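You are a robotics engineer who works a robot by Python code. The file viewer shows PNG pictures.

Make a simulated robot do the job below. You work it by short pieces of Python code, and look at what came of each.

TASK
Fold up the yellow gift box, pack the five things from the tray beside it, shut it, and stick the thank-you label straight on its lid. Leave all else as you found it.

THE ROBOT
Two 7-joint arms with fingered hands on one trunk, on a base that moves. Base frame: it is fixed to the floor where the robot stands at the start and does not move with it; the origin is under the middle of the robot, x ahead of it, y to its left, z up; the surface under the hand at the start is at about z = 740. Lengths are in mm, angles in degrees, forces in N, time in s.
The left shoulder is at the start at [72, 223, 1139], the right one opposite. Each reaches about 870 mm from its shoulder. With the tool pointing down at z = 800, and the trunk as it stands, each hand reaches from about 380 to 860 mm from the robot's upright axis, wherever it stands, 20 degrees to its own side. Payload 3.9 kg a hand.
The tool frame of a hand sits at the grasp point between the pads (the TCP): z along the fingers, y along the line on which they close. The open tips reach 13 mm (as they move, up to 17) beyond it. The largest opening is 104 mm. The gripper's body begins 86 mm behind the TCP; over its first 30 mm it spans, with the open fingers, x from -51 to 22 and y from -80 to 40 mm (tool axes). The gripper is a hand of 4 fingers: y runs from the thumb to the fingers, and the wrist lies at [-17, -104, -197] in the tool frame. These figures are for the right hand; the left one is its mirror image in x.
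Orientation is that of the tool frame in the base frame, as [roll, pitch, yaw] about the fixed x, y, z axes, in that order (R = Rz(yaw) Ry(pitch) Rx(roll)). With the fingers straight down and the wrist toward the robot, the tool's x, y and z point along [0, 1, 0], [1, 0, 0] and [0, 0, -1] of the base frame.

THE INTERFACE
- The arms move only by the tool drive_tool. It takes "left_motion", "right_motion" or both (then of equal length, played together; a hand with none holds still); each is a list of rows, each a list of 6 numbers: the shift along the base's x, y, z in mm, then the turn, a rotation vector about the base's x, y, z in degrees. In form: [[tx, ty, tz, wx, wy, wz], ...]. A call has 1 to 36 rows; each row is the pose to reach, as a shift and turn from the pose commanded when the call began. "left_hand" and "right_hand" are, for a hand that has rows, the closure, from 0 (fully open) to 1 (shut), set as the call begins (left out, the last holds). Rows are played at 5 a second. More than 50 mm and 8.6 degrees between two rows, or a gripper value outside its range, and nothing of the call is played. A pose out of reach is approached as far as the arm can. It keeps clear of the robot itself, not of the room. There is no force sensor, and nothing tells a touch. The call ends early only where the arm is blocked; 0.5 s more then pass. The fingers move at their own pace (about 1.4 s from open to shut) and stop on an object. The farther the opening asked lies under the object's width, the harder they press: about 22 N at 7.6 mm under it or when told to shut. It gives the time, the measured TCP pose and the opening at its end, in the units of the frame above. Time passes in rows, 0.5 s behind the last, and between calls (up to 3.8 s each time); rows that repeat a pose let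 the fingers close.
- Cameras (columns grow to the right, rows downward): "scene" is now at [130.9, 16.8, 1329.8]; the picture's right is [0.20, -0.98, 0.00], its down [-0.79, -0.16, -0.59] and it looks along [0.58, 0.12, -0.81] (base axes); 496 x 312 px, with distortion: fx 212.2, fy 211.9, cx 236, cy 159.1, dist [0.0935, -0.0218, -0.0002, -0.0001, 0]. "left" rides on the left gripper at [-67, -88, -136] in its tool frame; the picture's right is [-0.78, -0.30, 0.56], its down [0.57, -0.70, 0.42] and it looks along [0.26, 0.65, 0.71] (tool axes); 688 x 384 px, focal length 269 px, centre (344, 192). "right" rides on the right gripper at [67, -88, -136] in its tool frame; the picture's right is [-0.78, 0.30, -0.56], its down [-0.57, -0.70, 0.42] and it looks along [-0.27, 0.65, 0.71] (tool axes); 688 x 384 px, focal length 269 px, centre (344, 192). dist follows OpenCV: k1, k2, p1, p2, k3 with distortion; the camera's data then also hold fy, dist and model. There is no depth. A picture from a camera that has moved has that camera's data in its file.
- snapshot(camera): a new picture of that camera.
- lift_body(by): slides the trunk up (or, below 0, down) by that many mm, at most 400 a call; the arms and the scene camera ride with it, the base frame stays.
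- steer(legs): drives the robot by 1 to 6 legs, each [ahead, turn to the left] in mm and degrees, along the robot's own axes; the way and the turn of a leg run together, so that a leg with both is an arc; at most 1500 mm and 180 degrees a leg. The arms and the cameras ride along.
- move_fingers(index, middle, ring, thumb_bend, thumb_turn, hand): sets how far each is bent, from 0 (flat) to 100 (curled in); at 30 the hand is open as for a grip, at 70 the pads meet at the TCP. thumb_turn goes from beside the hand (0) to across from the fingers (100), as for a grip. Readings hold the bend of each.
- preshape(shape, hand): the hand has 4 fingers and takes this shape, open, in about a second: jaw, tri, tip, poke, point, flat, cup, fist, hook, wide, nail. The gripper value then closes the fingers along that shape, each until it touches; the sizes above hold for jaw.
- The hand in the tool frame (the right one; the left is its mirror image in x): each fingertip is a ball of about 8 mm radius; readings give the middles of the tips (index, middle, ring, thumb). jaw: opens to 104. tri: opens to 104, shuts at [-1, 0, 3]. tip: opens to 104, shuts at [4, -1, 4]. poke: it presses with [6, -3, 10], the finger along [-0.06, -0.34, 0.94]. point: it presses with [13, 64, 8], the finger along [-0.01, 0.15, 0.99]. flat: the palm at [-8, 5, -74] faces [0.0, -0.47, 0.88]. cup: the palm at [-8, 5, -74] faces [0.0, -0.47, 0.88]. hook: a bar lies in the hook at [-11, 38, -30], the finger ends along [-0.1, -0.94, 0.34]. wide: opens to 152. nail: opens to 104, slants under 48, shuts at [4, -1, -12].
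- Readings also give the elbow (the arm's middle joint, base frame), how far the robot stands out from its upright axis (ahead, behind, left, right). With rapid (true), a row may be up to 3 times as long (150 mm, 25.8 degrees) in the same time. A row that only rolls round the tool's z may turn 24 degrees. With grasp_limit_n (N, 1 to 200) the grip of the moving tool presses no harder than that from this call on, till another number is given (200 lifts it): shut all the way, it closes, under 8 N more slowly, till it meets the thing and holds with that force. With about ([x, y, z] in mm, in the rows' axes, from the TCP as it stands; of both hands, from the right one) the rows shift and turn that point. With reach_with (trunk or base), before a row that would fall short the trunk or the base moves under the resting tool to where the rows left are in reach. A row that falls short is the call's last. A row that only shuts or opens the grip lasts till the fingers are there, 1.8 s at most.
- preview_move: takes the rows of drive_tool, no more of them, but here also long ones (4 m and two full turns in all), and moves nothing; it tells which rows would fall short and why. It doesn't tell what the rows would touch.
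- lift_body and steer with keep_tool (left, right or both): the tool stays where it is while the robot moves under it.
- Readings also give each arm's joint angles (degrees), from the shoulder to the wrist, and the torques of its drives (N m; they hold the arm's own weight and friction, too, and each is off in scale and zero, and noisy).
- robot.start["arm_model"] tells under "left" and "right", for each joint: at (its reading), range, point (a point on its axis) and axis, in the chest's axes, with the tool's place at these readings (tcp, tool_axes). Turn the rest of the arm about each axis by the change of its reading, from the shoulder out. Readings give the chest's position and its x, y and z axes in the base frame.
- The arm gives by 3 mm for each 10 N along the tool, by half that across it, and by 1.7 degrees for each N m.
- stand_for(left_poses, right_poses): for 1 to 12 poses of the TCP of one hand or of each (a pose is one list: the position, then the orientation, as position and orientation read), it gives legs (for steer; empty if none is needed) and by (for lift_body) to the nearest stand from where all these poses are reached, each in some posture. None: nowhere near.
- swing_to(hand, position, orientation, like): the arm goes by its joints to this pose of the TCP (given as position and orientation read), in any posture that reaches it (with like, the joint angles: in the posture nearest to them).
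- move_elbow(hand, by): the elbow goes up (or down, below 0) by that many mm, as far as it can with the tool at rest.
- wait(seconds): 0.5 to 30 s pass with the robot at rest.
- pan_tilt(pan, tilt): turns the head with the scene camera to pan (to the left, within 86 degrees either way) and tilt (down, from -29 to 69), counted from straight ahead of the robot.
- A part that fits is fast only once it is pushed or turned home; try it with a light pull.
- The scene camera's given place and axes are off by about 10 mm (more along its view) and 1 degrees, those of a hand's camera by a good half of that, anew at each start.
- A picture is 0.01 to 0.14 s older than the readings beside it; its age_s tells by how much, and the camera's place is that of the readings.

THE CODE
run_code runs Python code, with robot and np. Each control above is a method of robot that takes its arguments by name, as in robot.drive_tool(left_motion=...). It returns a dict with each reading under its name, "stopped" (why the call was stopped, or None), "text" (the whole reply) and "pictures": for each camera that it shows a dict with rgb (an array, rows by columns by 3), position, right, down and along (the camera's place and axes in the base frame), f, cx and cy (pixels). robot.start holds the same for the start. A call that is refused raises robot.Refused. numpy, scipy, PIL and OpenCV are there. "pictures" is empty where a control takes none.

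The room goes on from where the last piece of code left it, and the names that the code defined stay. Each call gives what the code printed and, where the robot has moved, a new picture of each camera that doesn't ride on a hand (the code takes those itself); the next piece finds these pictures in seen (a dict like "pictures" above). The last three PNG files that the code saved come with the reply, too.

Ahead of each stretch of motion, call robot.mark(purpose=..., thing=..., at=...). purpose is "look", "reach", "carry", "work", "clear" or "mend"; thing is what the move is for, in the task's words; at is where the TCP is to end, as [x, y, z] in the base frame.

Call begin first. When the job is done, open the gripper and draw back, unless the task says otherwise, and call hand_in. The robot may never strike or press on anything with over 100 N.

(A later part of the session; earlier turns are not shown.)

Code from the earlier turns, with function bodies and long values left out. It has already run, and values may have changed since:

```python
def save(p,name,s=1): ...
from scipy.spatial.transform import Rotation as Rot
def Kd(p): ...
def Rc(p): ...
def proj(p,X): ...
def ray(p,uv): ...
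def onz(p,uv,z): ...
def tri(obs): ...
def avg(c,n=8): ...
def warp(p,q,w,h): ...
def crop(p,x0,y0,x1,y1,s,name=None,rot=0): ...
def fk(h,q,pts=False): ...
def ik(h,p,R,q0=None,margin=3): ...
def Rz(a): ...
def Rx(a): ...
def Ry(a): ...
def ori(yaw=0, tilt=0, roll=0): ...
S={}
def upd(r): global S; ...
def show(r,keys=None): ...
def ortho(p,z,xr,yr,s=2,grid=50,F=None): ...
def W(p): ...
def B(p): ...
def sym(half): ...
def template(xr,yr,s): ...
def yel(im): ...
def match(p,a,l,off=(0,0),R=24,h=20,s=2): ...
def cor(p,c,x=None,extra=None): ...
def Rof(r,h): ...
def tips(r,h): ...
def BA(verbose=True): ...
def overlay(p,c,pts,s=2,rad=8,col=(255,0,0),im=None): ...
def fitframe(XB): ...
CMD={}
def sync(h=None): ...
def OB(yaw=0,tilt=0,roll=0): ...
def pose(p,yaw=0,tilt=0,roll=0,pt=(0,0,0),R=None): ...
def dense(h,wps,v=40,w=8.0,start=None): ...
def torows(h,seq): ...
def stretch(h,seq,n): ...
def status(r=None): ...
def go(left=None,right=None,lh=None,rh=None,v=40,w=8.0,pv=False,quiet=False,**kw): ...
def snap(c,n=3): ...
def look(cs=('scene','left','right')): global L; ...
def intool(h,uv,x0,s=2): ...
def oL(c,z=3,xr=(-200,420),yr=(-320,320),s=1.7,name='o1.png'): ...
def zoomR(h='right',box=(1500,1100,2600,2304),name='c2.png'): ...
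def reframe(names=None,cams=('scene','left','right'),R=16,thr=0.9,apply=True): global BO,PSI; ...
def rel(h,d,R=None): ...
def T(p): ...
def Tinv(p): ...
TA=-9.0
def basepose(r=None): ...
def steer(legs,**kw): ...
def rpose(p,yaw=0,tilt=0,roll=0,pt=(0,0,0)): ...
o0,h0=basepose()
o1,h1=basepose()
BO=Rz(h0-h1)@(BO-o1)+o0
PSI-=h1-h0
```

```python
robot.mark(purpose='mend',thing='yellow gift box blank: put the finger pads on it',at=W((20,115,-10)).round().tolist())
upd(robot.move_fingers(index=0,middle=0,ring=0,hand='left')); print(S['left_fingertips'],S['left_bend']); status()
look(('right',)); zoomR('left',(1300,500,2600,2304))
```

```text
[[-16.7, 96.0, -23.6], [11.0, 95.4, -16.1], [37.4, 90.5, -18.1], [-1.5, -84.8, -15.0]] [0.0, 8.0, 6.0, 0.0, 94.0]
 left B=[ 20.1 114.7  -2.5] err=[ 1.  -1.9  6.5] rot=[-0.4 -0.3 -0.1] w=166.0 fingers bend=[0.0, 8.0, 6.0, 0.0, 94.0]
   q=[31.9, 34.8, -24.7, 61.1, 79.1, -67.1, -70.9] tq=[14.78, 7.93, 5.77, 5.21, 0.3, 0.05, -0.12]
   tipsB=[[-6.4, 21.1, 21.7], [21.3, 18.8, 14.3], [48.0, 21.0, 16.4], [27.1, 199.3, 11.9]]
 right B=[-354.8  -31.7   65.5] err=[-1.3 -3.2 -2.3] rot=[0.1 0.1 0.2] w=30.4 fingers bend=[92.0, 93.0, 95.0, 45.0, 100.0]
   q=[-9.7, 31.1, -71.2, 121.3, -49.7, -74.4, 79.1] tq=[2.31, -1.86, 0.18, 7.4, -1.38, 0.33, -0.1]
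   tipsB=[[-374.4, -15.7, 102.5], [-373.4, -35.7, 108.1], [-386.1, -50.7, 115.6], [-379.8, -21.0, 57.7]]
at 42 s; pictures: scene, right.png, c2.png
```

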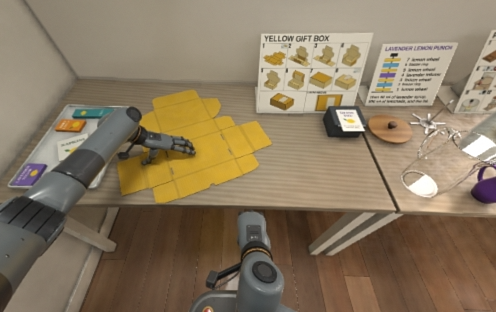

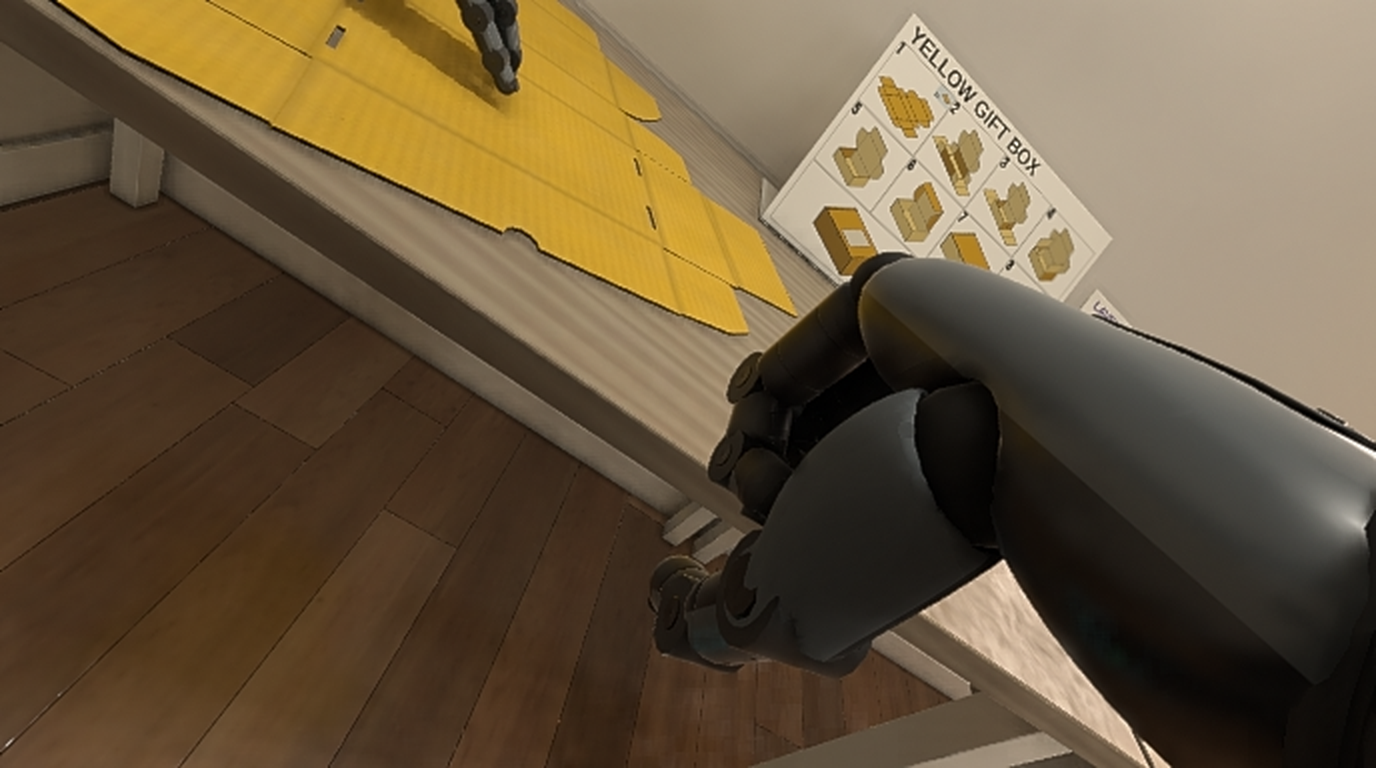

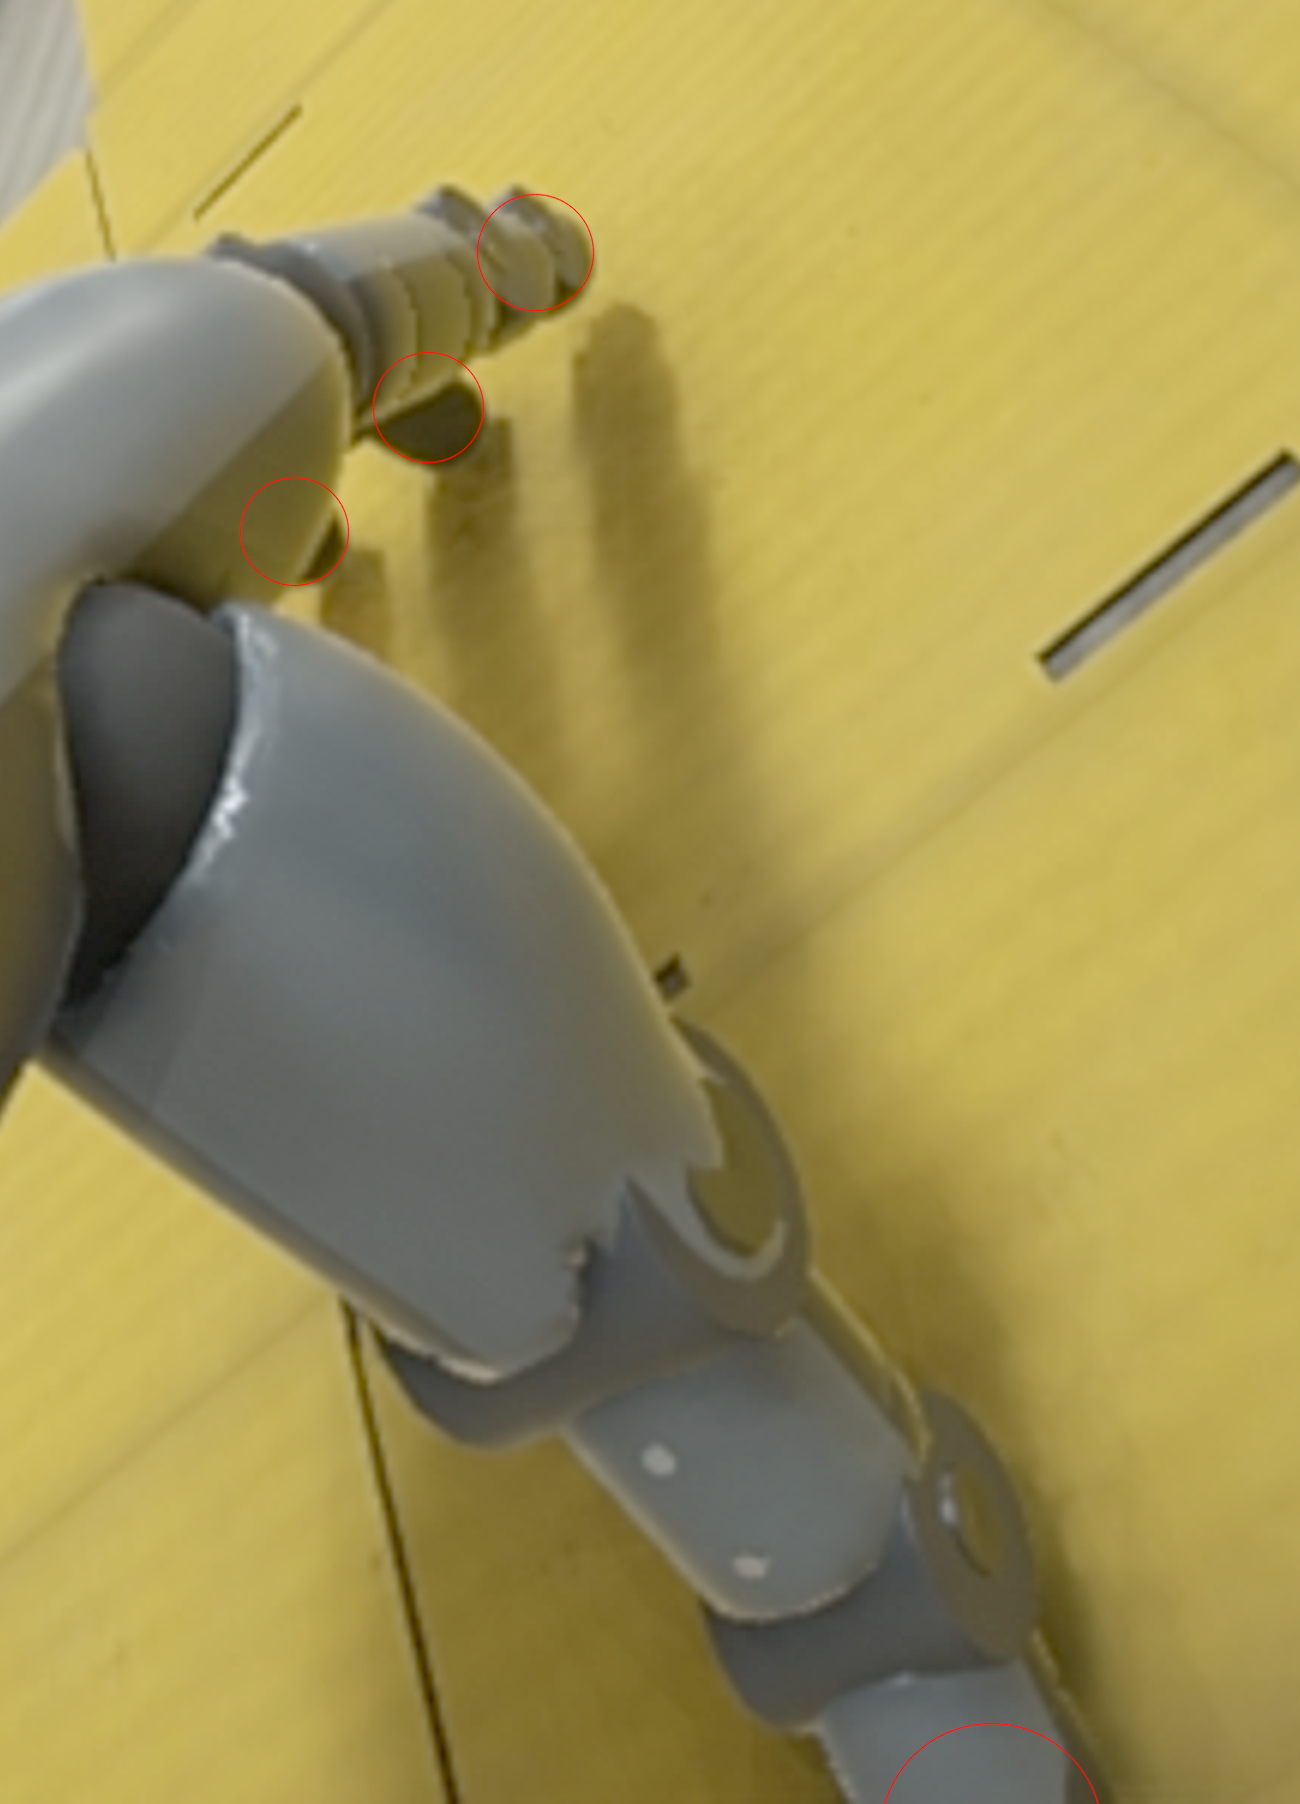

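```python
def turn_about(ps,pt,Rw): return (pt+Rw@(ps[0]-pt),Rw@ps[1])
p,R=CMD['left']; th_=p+R@np.array(S['left_fingertips'][3])
ax=R[:,0]
cand=[turn_about(CMD['left'],th_,Rot.from_rotvec(ax*np.radians(s*5.0)).as_matrix()) for s in(1,-1)]
ps=min(cand,key=lambda c:(c[0]+c[1]@np.array([0,96,-23]))[2])
go(left=[ps],w=2); print(S['left_fingertips'],S['left_bend'])
def dragposes(h,target,psi,fr):
    out=[]
    for f in fr:
        o=BO+(target-BO)*f; Rw=Rz((psi-PSI)*f)
        out.append((o+Rw@(CMD[h][0]-BO),Rw@CMD[h][1]))
    return out
TGT=Tinv((331,385,739))
robot.mark(purpose='carry',thing='yellow gift box blank: slide to the table edge',at=dragposes('left',TGT,TA,[1])[0][0].round().tolist())
go(left=dragposes('left',TGT,TA,[.03,.08,.15,.22,.27,.3]),v=20)
BO=BO+(TGT-BO)*.3; PSI+=(TA-PSI)*.3
look(('scene',))
try: reframe(R=25)
except Exception as e: print('no match')
```

```text
t 42.9 rows 3 chest z 1216.9
 left B=[ 22.  118.1  -6.8] err=[ 2.7 -0.1  9.5] rot=[-1.8 -0.5  0. ] w=168.1 fingers bend=[0.0, 0.0, 0.0, 0.0, 94.0]
   q=[32.5, 34.6, -26.8, 61.4, 75.8, -66.6, -68.1] tq=[12.85, 5.46, 3.79, 4.39, -0.17, -0.11, -0.13]
   tipsB=[[-4.6, 21.2, 12.5], [21.6, 9.5, 8.9], [51.0, 16.7, 11.9], [28.5, 201.7, 13.0]]
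 right B=[-354.8  -29.9   66.1] err=[-1.3 -1.4 -1.7] rot=[ 0.1 -0.   0.2] w=30.4 fingers bend=[92.0, 93.0, 95.0, 45.0, 100.0]
   q=[-9.7, 31.1, -71.2, 121.3, -49.7, -74.3, 79.1] tq=[2.22, -1.98, 0.07, 7.41, -1.4, 0.31, -0.1]
   tipsB=[[-374.5, -13.9, 103.0], [-373.5, -33.9, 108.6], [-386.2, -48.9, 116.2], [-379.8, -19.2, 58.3]]
[[-16.7, 97.8, -25.2], [10.5, 107.0, -21.8], [39.1, 96.9, -23.8], [-1.5, -84.8, -15.0]] [0.0, 0.0, 0.0, 0.0, 94.0]
t 44.6 rows 6 chest z 1217.9
 left B=[-18.8 108.2  -8.9] err=[ 4.7 -1.9  7.4] rot=[-1.6 -0.   0.5] w=168.1 fingers bend=[0.0, 0.0, 0.0, 0.0, 95.0]
   q=[27.2, 36.2, -27.9, 72.0, 75.2, -68.9, -67.8] tq=[10.8, 7.0, 3.36, 4.13, -0.18, -0.93, -0.21]
   tipsB=[[-56.7, 15.1, 10.3], [-31.7, -0.6, 8.8], [-2.3, 2.8, 9.3], [-2.2, 190.4, 11.1]]
 right B=[-354.5  -30.5   65.9] err=[-1.  -2.  -1.9] rot=[0.1 0.1 0.2] w=30.4 fingers bend=[92.0, 93.0, 95.0, 45.0, 100.0]
   q=[-9.7, 31.1, -71.2, 121.3, -49.7, -74.3, 79.1] tq=[2.17, -2.01, 0.09, 7.26, -1.37, 0.31, -0.11]
   tipsB=[[-374.1, -14.6, 102.9], [-373.1, -34.5, 108.5], [-385.8, -49.6, 116.0], [-379.5, -19.9, 58.1]]
frame shift [-6.3 -3.2] turn -4.1 n 10 of 10 rms 15.53
at 45 s; pictures: scene, scene.png
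```

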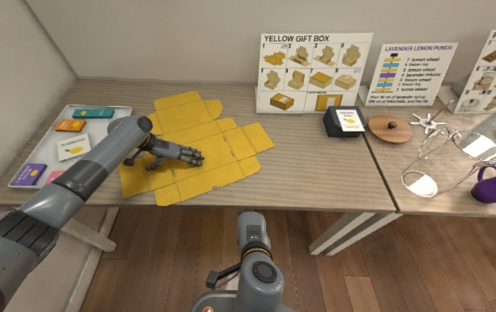

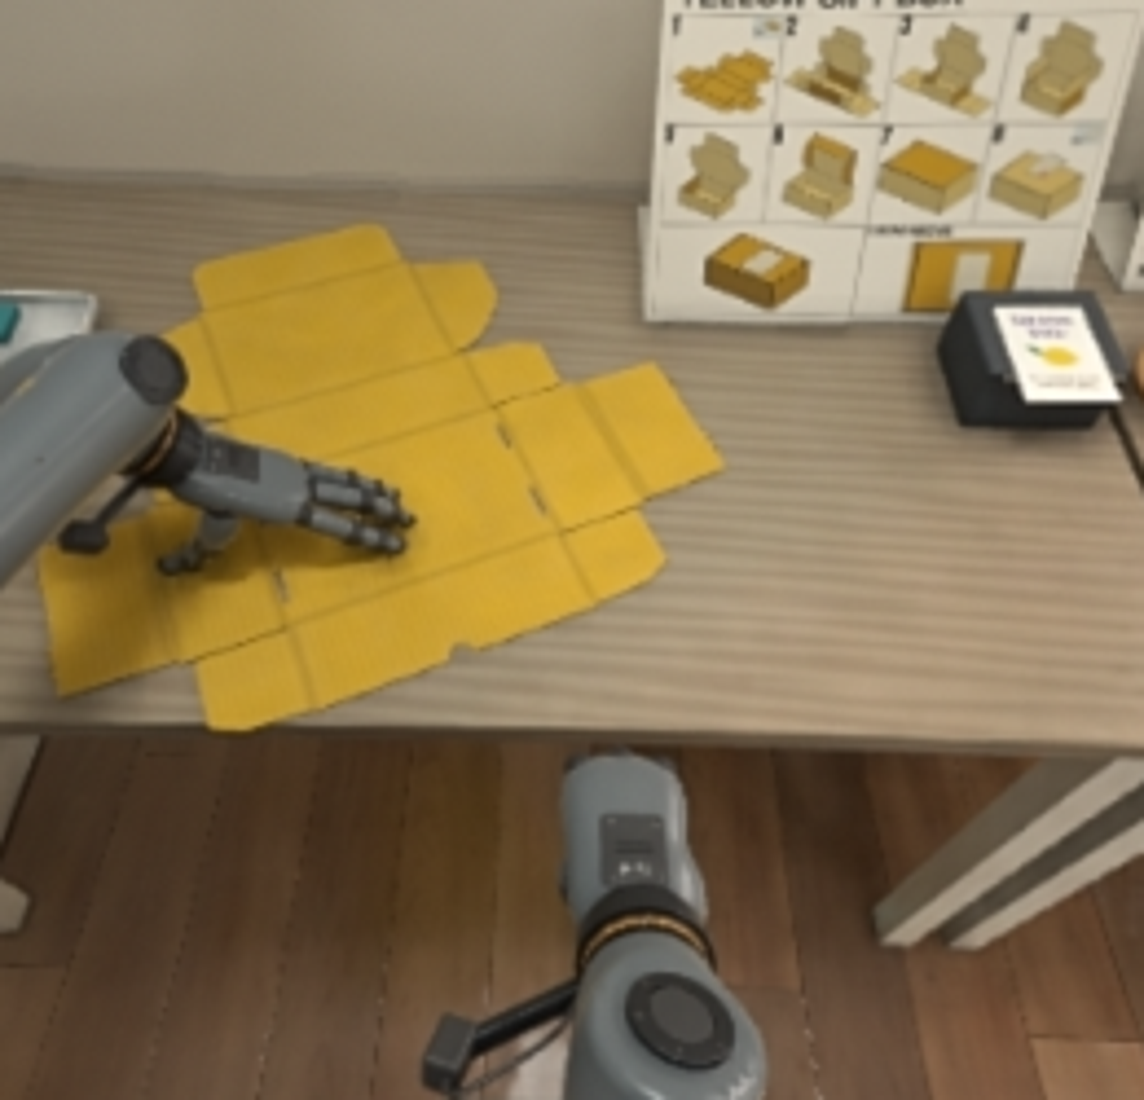

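```python
BO=Tinv((490,470,739)); PSI=24.3+TA
reframe(R=20,cams=('scene','left')); reframe(R=7,cams=('scene','left')); print(T(BO),PSI-TA)
oL('scene',0,(-300,420),(-400,450),1.5)
PT={'right':np.array([13,64,8.]),'left':np.array([-13,64,8.])}
go(left=[pose((95,250,40),-15,10,pt=PT['left'])],right=[pose((95,-250,9),-10,15,pt=PT['right'])],pv=True)
```

```text
frame shift [0.4 0.5] turn 0.06 n 23 of 24 rms 1.29
frame shift [-0.  0.] turn 0.0 n 23 of 24 rms 1.29
[490.11724108 470.57591369 739.        ] 24.36095434374667
12 rows: every row is in reach
left fingertips at the last pose, as now bent (base frame): [[612.0, 649.0, 825.0], [622.0, 677.0, 825.0], [612.0, 705.0, 823.0], [434.0, 664.0, 780.0]]
right fingertips at the last pose, as now bent (base frame): [[628.0, 156.0, 775.0], [639.0, 139.0, 781.0], [635.0, 120.0, 789.0], [626.0, 148.0, 730.0]]
at 45 s; pictures: scene, o1.png
```

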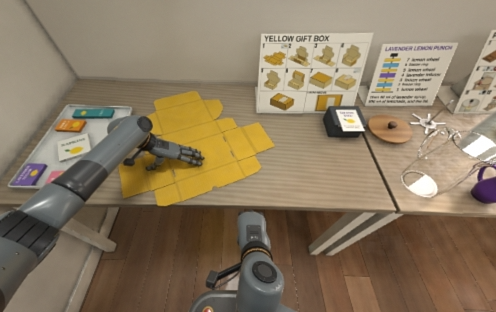

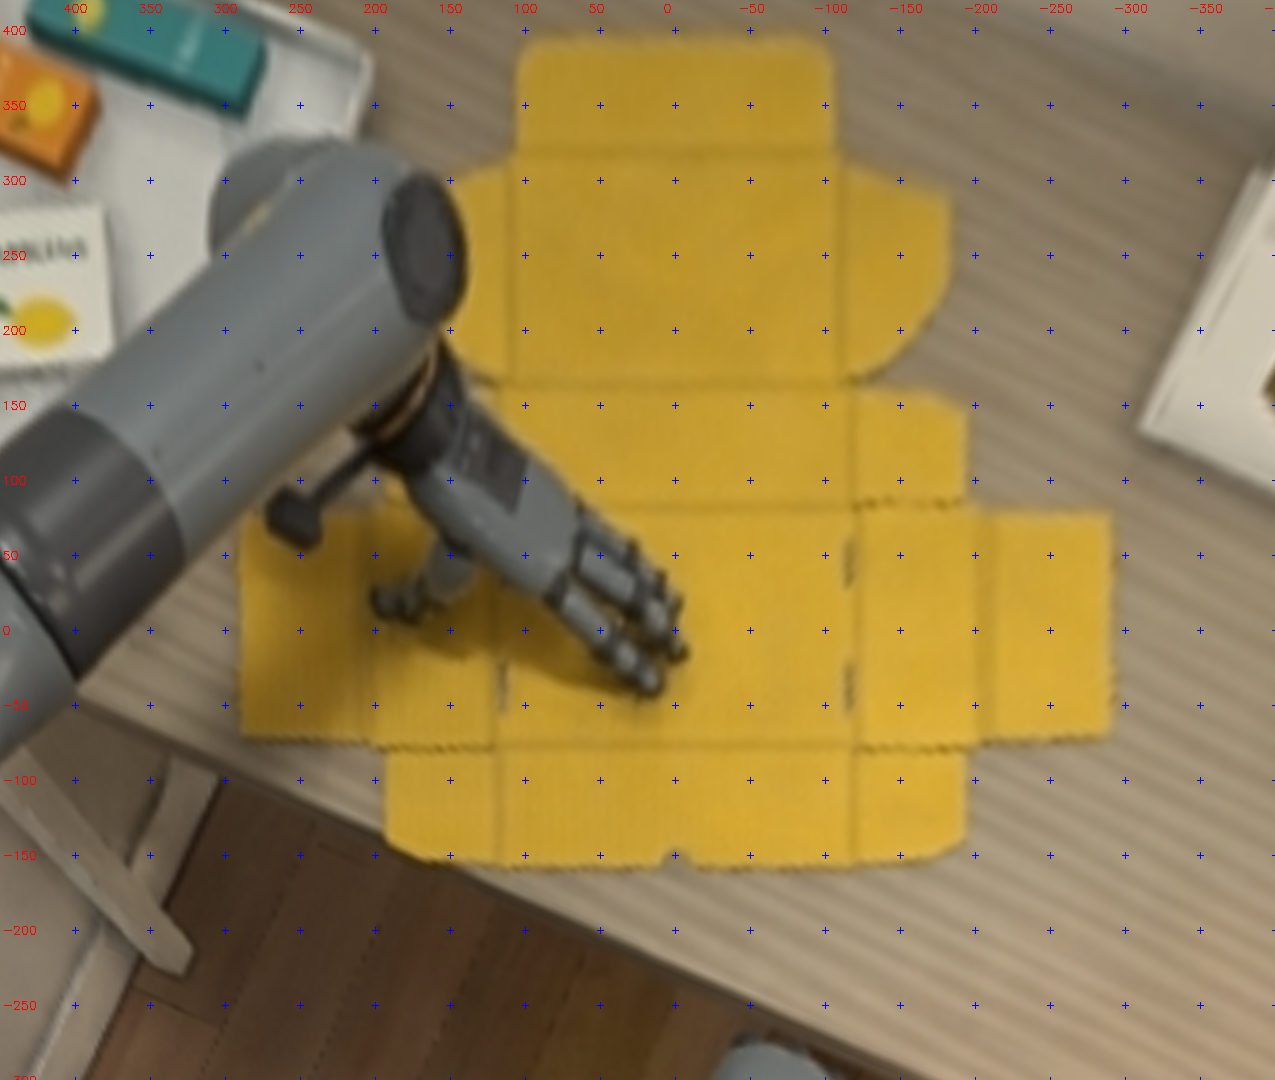

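```python
robot.mark(purpose='mend',thing='yellow gift box blank: fingertips behind the side panels, to pull it',at=W((35,210,40)).round().tolist())
go(left=[(*rel('left',(0,0,20)),20),pose((10,160,60),-70,0)],right=[pose((-160,-150,75),-10,10)],v=45,quiet=True)
upd(robot.preshape(shape='point',hand='left')); upd(robot.preshape(shape='point',hand='right'))
go(left=[pose((97,211,40),-30,8,pt=(-13,63,0))],right=[pose((93,-250,40),-10,8,pt=(13,63,0))],v=35)
print(S['left_fingertips'],S['right_fingertips'])
look()
```

```text
t 52.2 rows 7 chest z 1218.0
 left B=[ 51.  250.4  36. ] err=[ 1.5 -3.   4.8] rot=[-0.2 -0.5 -0.1] w=96.3 point bend=[29.0, 100.0, 100.0, 99.0, 87.0]
   q=[-1.3, 34.7, -4.9, 94.8, 33.9, -44.2, 0.7] tq=[9.07, 9.62, 5.99, 7.32, -0.52, 0.77, -0.11]
   tipsB=[[98.7, 207.3, 45.2], [43.5, 267.0, 90.7], [50.5, 285.6, 96.2], [63.6, 220.6, 66.2]]
 right B=[  28.1 -254.1   30.1] err=[-1.2 -2.2 -1.1] rot=[0.2 0.2 0. ] w=96.0 point bend=[30.0, 100.0, 100.0, 99.0, 87.0]
   q=[50.9, 14.4, -55.7, 41.9, 27.5, -30.3, 36.7] tq=[19.45, 1.98, 3.57, 4.05, -0.97, 0.91, -0.09]
   tipsB=[[91.3, -252.6, 39.3], [12.7, -263.0, 84.7], [5.0, -281.0, 89.1], [56.6, -240.3, 60.1]]
[[-13.4, 63.6, 0.2], [10.7, -6.5, -56.3], [30.3, -8.9, -62.1], [-19.4, 30.1, -26.1]] [[12.5, 62.7, -0.7], [-11.2, -6.1, -56.0], [-30.3, -9.9, -61.0], [18.7, 29.5, -26.2]]
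at 52 s; pictures: scene, scene.png, left.png, right.png
```

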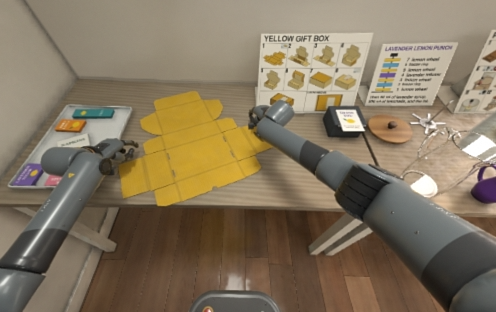

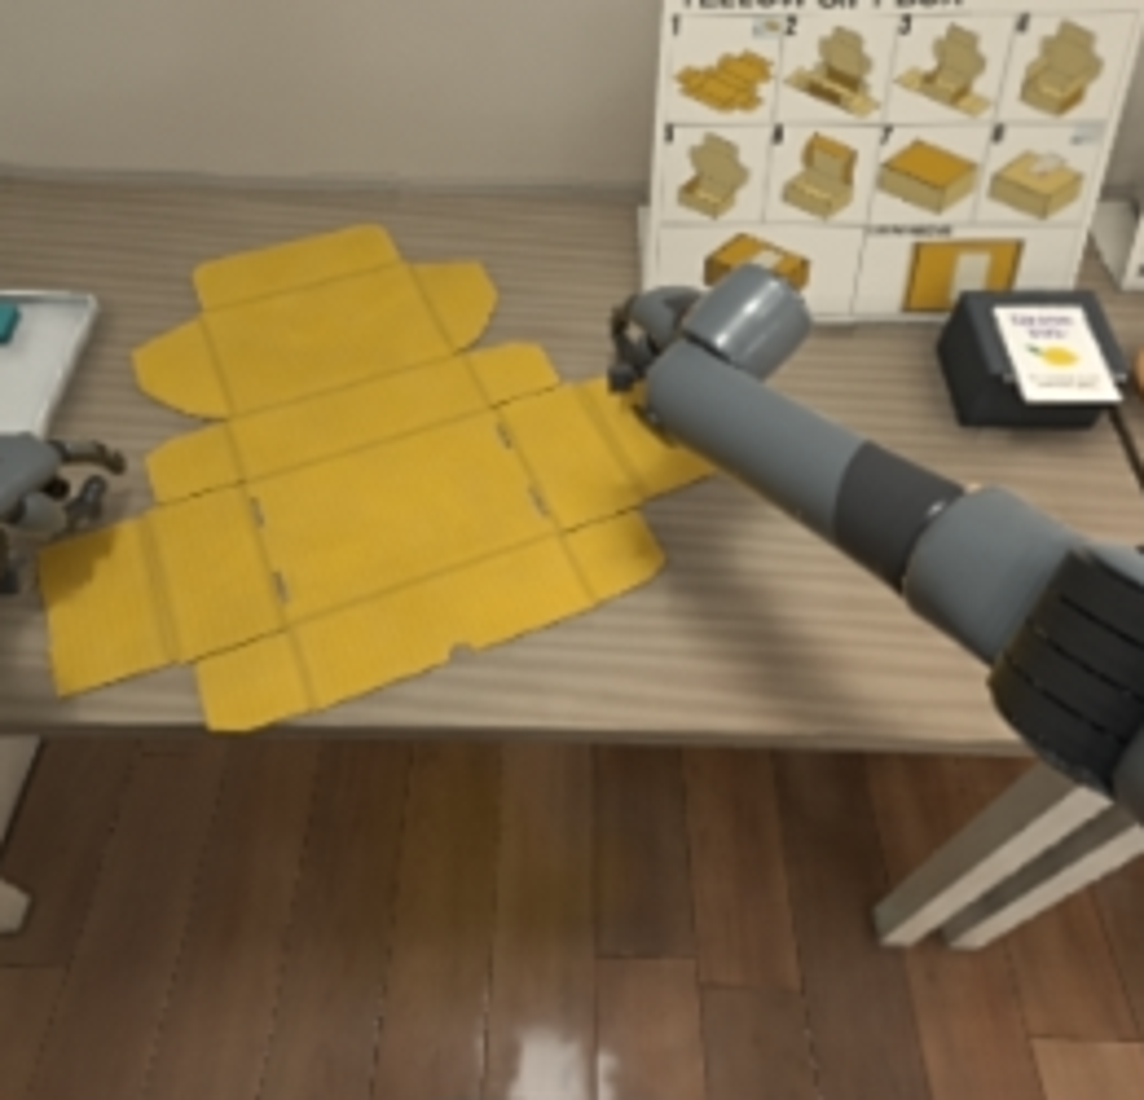

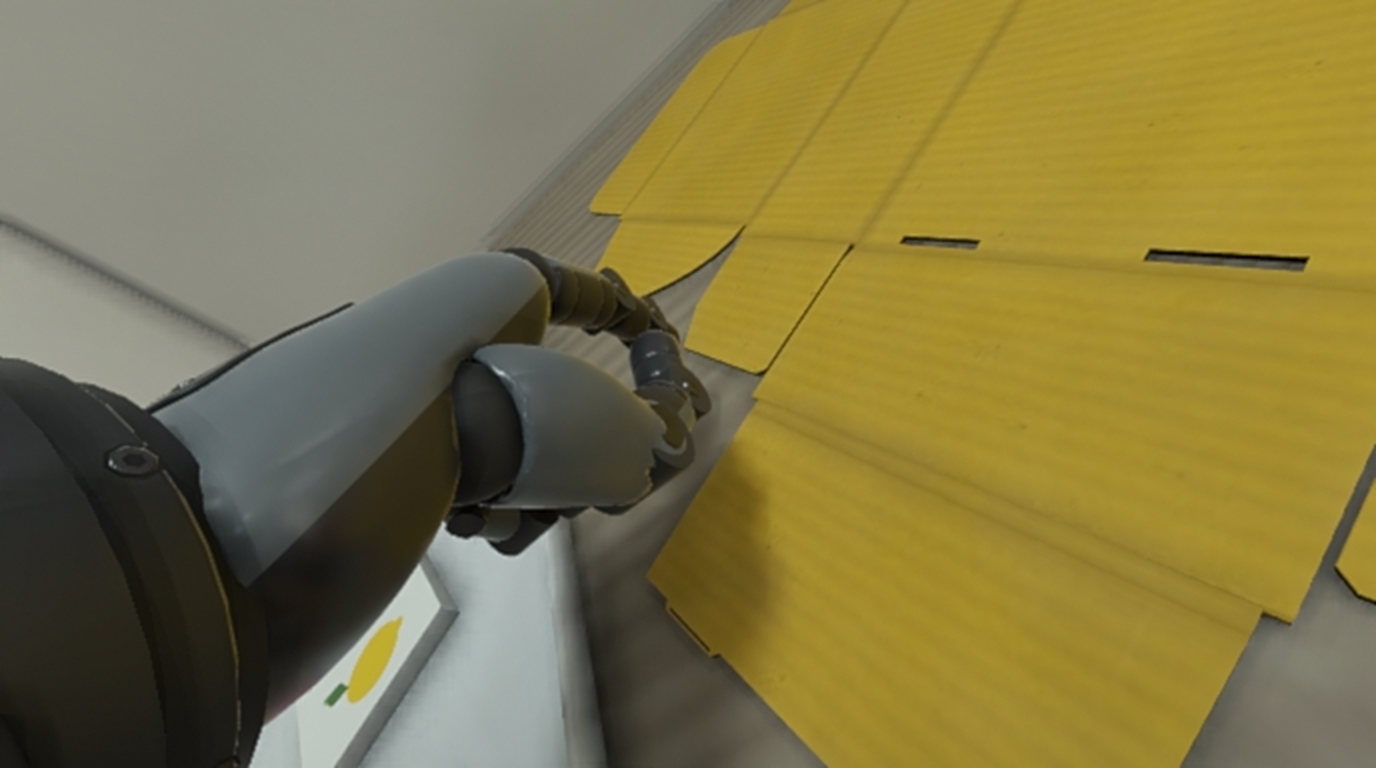

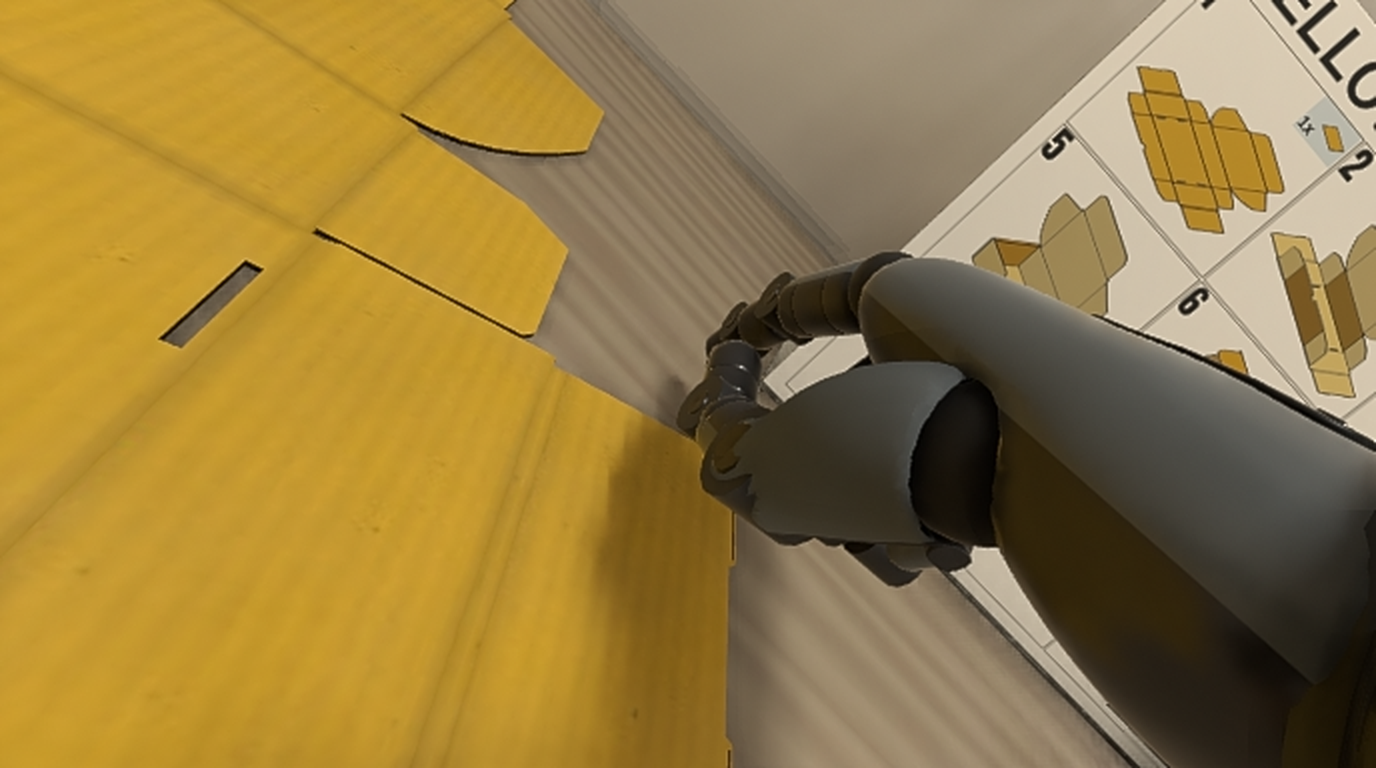

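```python
sync(); reframe(R=7)
IL=np.array(S['left_fingertips'][0]); IR=np.array(S['right_fingertips'][0])
go(left=[(*pose((95,209,14),-30,8,pt=IL),15),(*pose((93,207,7.5),-30,8,pt=IL),4)],right=[(*pose((91,-250,14),-10,8,pt=IR),15),(*pose((89,-250,7.5),-10,8,pt=IR),4)])
TGT=Tinv((331,388,739))
robot.mark(purpose='carry',thing='yellow gift box blank: pull to the table edge',at=Tinv((365,620,738)).round().tolist())
def pull(fr):
    Ls=[];Rs=[]
    for f in fr:
        o=BO+(TGT-BO)*f; ps=PSI+(TA-PSI)*f
        R=Rz(ps)@ori(-30,8); Ls.append((o+Rz(ps)@np.array([86,199,7.5])-R@IL,R))
        R=Rz(ps)@ori(-10+15*f,8); Rs.append((o+Rz(ps)@np.array([81,-250,7.5])-R@IR,R))
    return Ls,Rs
Ls,Rs=pull([0,.03,.08,.14,.2,.26,.31,.34])
go(left=Ls,right=Rs,v=25)
BO=BO+(TGT-BO)*.34; PSI+=(TA-PSI)*.34
look(('scene',))
try: reframe(R=14)
except Exception as e: print('no match')
```

```text
frame shift [-0.5  0.4] turn -0.0 n 26 of 30 rms 1.05
t 53.5 rows 5 chest z 1217.5
 left B=[ 43.7 250.8   0.4] err=[-1.4  0.7  1.6] rot=[ 0.1 -0.1 -0.2] w=96.3 point bend=[29.0, 100.0, 100.0, 99.0, 87.0]
   q=[-1.3, 32.9, -6.7, 90.0, 33.2, -40.2, -1.0] tq=[9.09, 8.78, 6.44, 7.52, -0.7, 0.73, -0.03]
   tipsB=[[91.5, 207.5, 9.0], [36.7, 267.1, 55.3], [43.8, 285.7, 60.7], [56.6, 220.8, 30.4]]
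 right B=[  27.1 -250.1   -1.8] err=[1.3 1.5 0.1] rot=[-0.2 -0.2  0.1] w=96.0 point bend=[29.0, 100.0, 100.0, 99.0, 87.0]
   q=[51.8, 8.7, -57.2, 30.3, 26.8, -23.3, 36.6] tq=[18.7, 1.01, 2.36, 3.44, -0.8, 0.77, -0.1]
   tipsB=[[90.3, -248.3, 7.8], [11.4, -258.5, 52.8], [3.7, -276.6, 57.3], [55.4, -235.9, 28.3]]
t 55.5 rows 8 chest z 1217.3
 left B=[ 12.9 232.3   0.3] err=[1.  1.6 1.5] rot=[ 0.1 -0.2 -0.1] w=0.1 point bend=[29.0, 100.0, 100.0, 99.0, 87.0]
   q=[-4.8, 36.2, -9.4, 95.9, 39.5, -39.8, -6.9] tq=[7.38, 9.2, 6.09, 7.05, -0.38, 0.39, -0.16]
   tipsB=[[54.0, 182.7, 9.0], [8.2, 249.4, 55.2], [17.8, 266.8, 60.6], [21.3, 200.8, 30.3]]
 right B=[ -79.4 -259.9   -1.9] err=[0.3 0.6 0. ] rot=[-0.3 -0.3  0.2] w=0.0 point bend=[29.0, 100.0, 100.0, 99.0, 87.0]
   q=[29.1, 28.5, -51.2, 73.5, 7.7, -37.8, 49.8] tq=[14.8, 2.28, 4.39, 3.96, -0.71, 0.37, -0.17]
   tipsB=[[-16.3, -261.6, 7.9], [-95.8, -267.5, 52.6], [-104.4, -285.1, 57.1], [-50.5, -247.3, 28.3]]
frame shift [1.3 4.1] turn -0.3 n 22 of 25 rms 1.16
at 56 s; pictures: scene, scene.png
```

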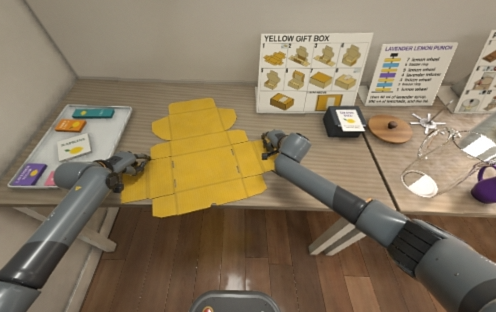

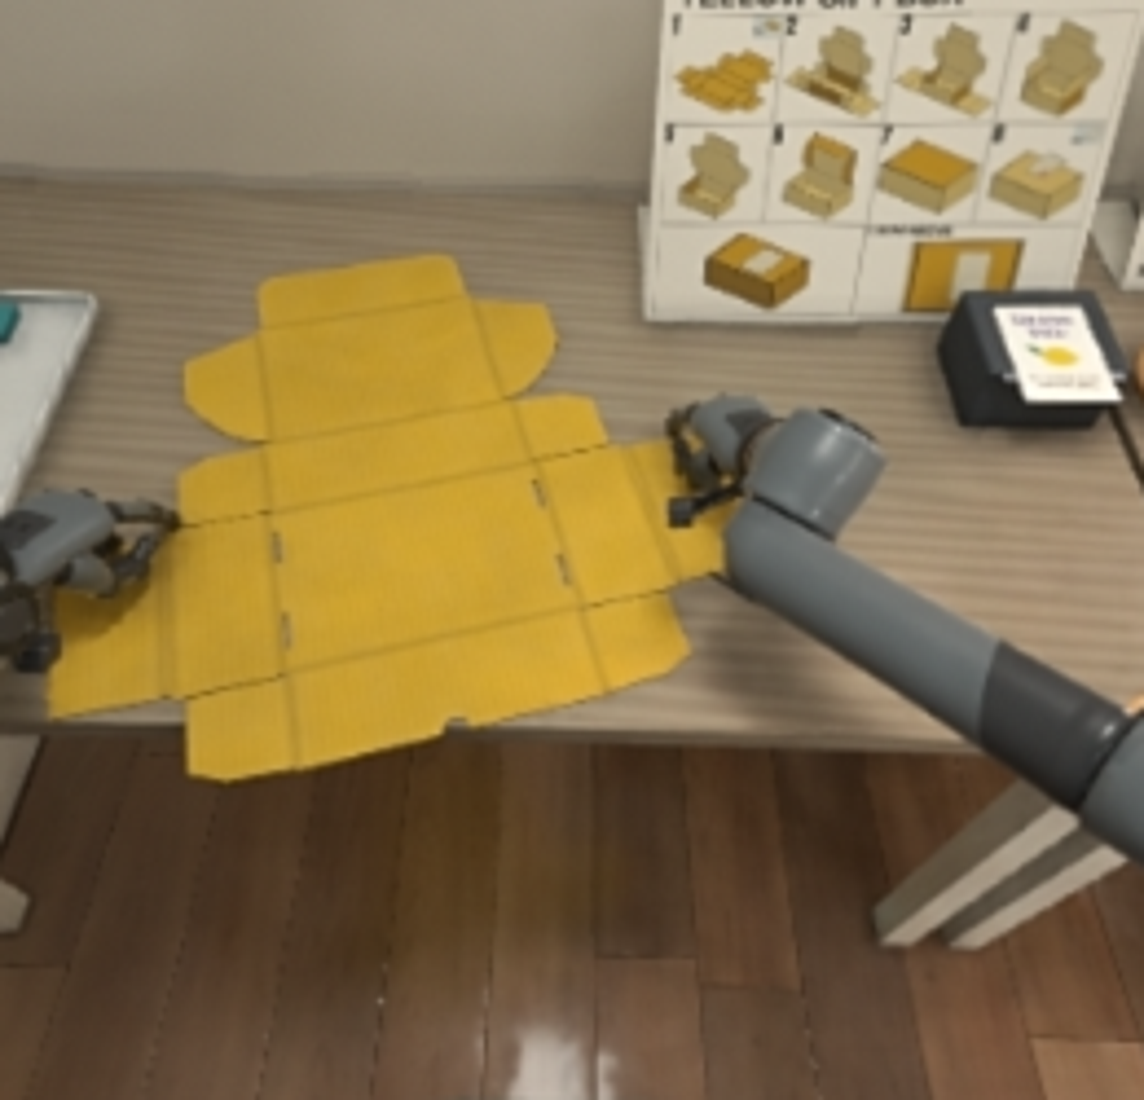

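```python
fr=[.05,.14,.25,.36,.47,.58,.69,.8,.9,.97,1]
go(left=dragposes('left',TGT,TA,fr),right=dragposes('right',TGT,TA,fr),v=30)
BO=TGT.copy(); PSI=TA
look(('scene','right'))
reframe(R=14); print(T(BO),PSI-TA)
oL('scene',0,(-250,420),(-400,450),1.5)
```

```text
t 58.2 rows 11 chest z 1217.8
 left B=[-19.1 192.5  -0.4] err=[-1.3  1.1  0.8] rot=[-0.4 -0.2  0.3] w=0.1 point bend=[29.0, 100.0, 100.0, 99.0, 87.0]
   q=[-8.7, 41.9, -14.6, 104.2, 51.0, -39.3, -18.8] tq=[5.05, 7.75, 5.57, 6.34, -0.13, 0.13, -0.19]
   tipsB=[[15.8, 138.4, 8.7], [-21.8, 210.5, 54.3], [-10.1, 226.6, 59.7], [-14.5, 160.4, 29.9]]
 right B=[-170.7 -283.    -0.8] err=[-0.4  1.5  1.1] rot=[ 0.1 -0.4  0.2] w=0.0 point bend=[29.0, 100.0, 100.0, 99.0, 87.0]
   q=[-4.2, 39.8, -42.7, 107.3, -17.0, -51.3, 68.6] tq=[5.03, 2.12, 2.68, 5.24, -0.7, 0.04, -0.12]
   tipsB=[[-108.2, -292.6, 9.0], [-187.9, -288.8, 53.7], [-198.7, -305.2, 58.0], [-140.4, -274.3, 29.4]]
frame shift [2.1 8.7] turn -0.56 n 25 of 27 rms 1.65
[333.09159895 396.66296873 739.        ] -0.5584950096097501
at 58 s; pictures: scene, scene.png, right.png, o1.png
```

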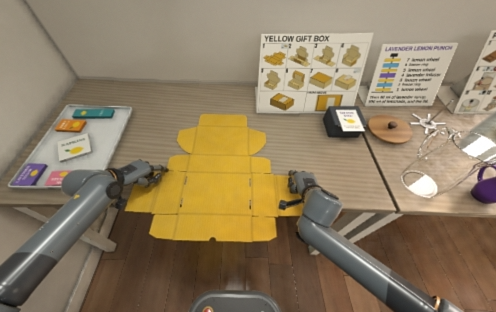

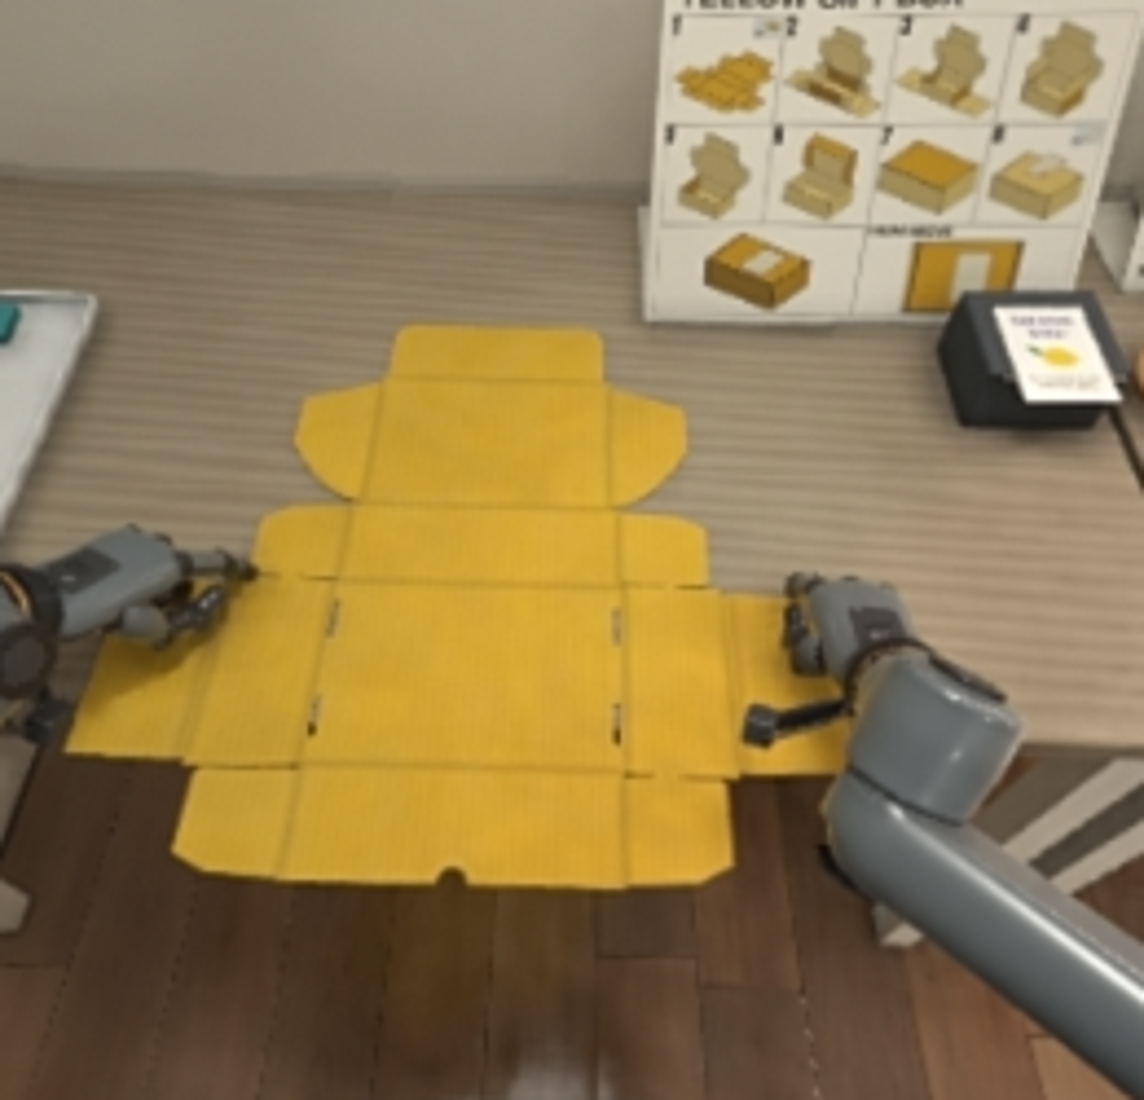

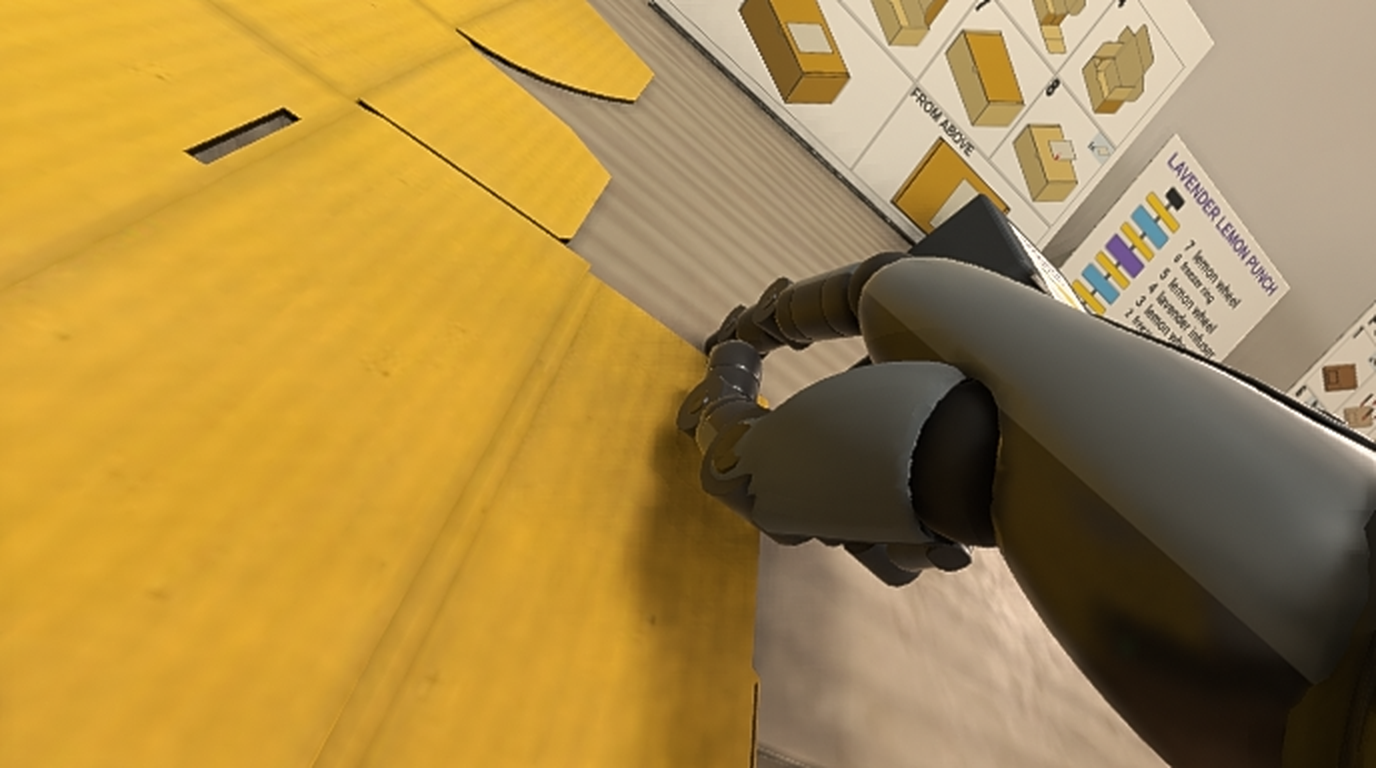

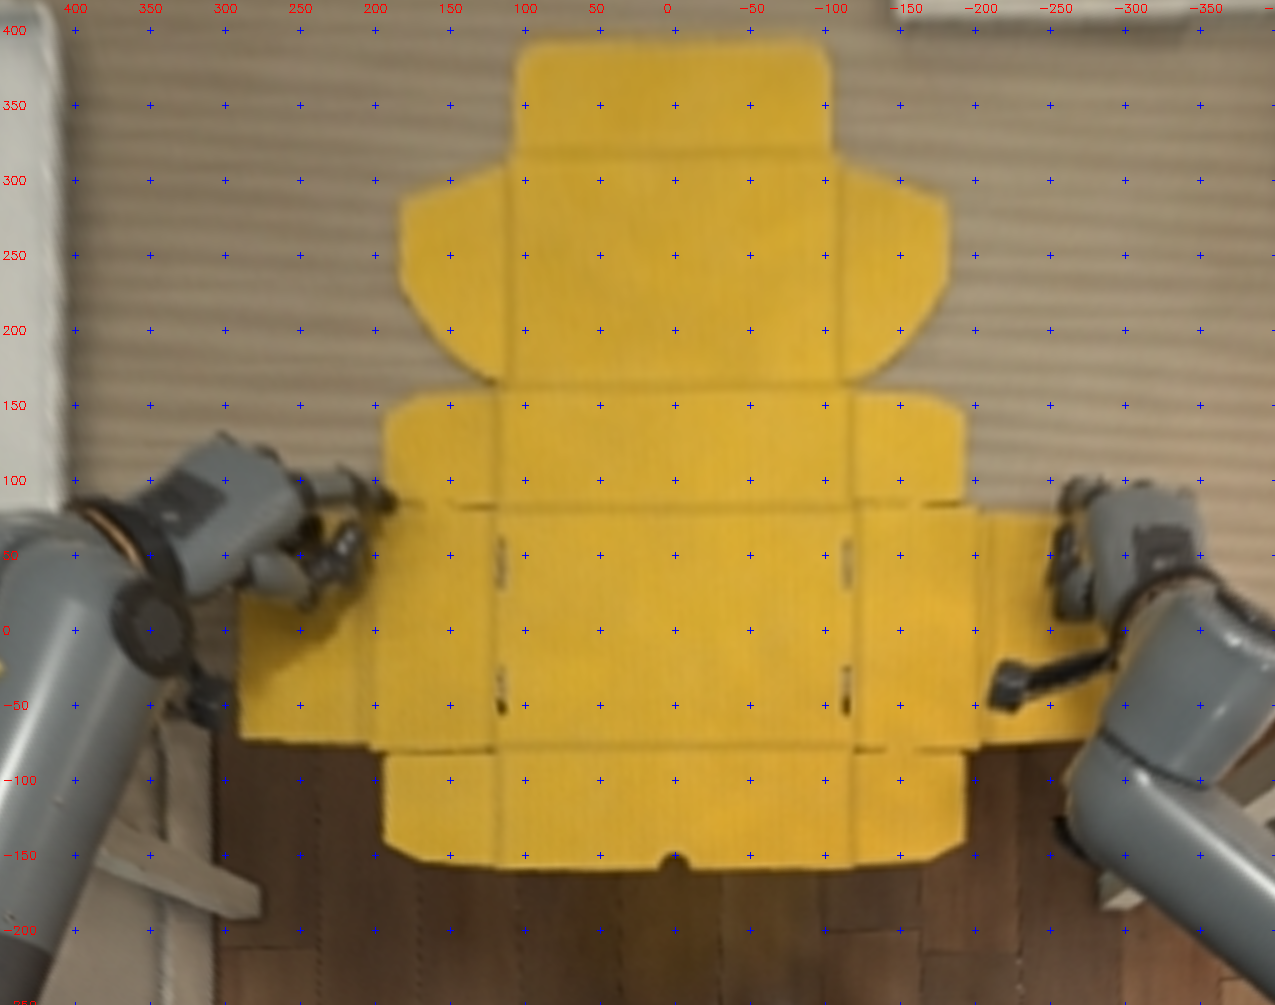

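```python
robot.mark(purpose='reach',thing='yellow gift box: hold back wall panel, thumb under the overhang',at=W((130,93,10)).round().tolist())
go(left=[(*rel('left',(3,2,18)),18),pose((105,130,40),-60,5,pt=IL),pose((118,32,22),-90,5,pt=IL)],
   right=[(*rel('right',(3,0,18)),18),pose((0,-190,75),5,12,pt=IR),pose((-130,0,70),20,20,pt=IR)],v=35,quiet=True)
upd(robot.move_fingers(index=95,thumb_bend=64,thumb_turn=100,hand='right'))
TH=np.array([0,-16,3.])
go(left=[(*pose((118,30,14),-90,5,pt=IL),8),(*pose((118,30,7.5),-90,5,pt=IL),2)],right=[(*pose((-182,30,20),20,20,pt=TH),15),(*pose((-180,30,-16),20,20,pt=TH),12)])
print(S['right_fingertips'],S['left_fingertips'])
look()
```

```text
t 65.4 rows 9 chest z 1217.3
 left B=[131.6  93.6   4.4] err=[0.2 0.2 2.2] rot=[-0.4  0.  -0. ] w=96.3 point bend=[29.0, 100.0, 100.0, 99.0, 87.0]
   q=[40.2, 28.5, -33.0, 55.0, 87.5, -72.6, -83.4] tq=[16.0, 6.05, 5.26, 4.97, 0.04, 0.05, -0.11]
   tipsB=[[118.2, 30.3, 10.2], [142.4, 105.3, 59.8], [162.0, 108.3, 65.4], [112.2, 66.1, 33.2]]
 right B=[-167.9   35.4   -7.5] err=[-1.   0.7  0.2] rot=[ 0.  -0.1 -0. ] w=7.1 fingers bend=[81.0, 100.0, 100.0, 46.0, 100.0]
   q=[-12.0, 15.1, -72.4, 94.8, -64.7, -50.9, 79.9] tq=[1.48, -5.41, -1.39, 7.81, -1.05, 0.35, -0.16]
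   tipsB=[[-185.5, 35.1, 3.5], [-187.5, 16.4, 43.0], [-186.0, -3.4, 46.4], [-183.0, 28.9, -16.9]]
[[5.7, -11.9, -16.1], [-11.2, -6.1, -56.0], [-30.3, -9.9, -61.0], [-1.0, -18.7, 3.2]] [[-13.4, 63.6, 0.2], [10.7, -6.5, -56.3], [30.3, -8.9, -62.1], [-19.4, 30.1, -26.1]]
at 65 s; pictures: scene, scene.png, left.png, right.png
```

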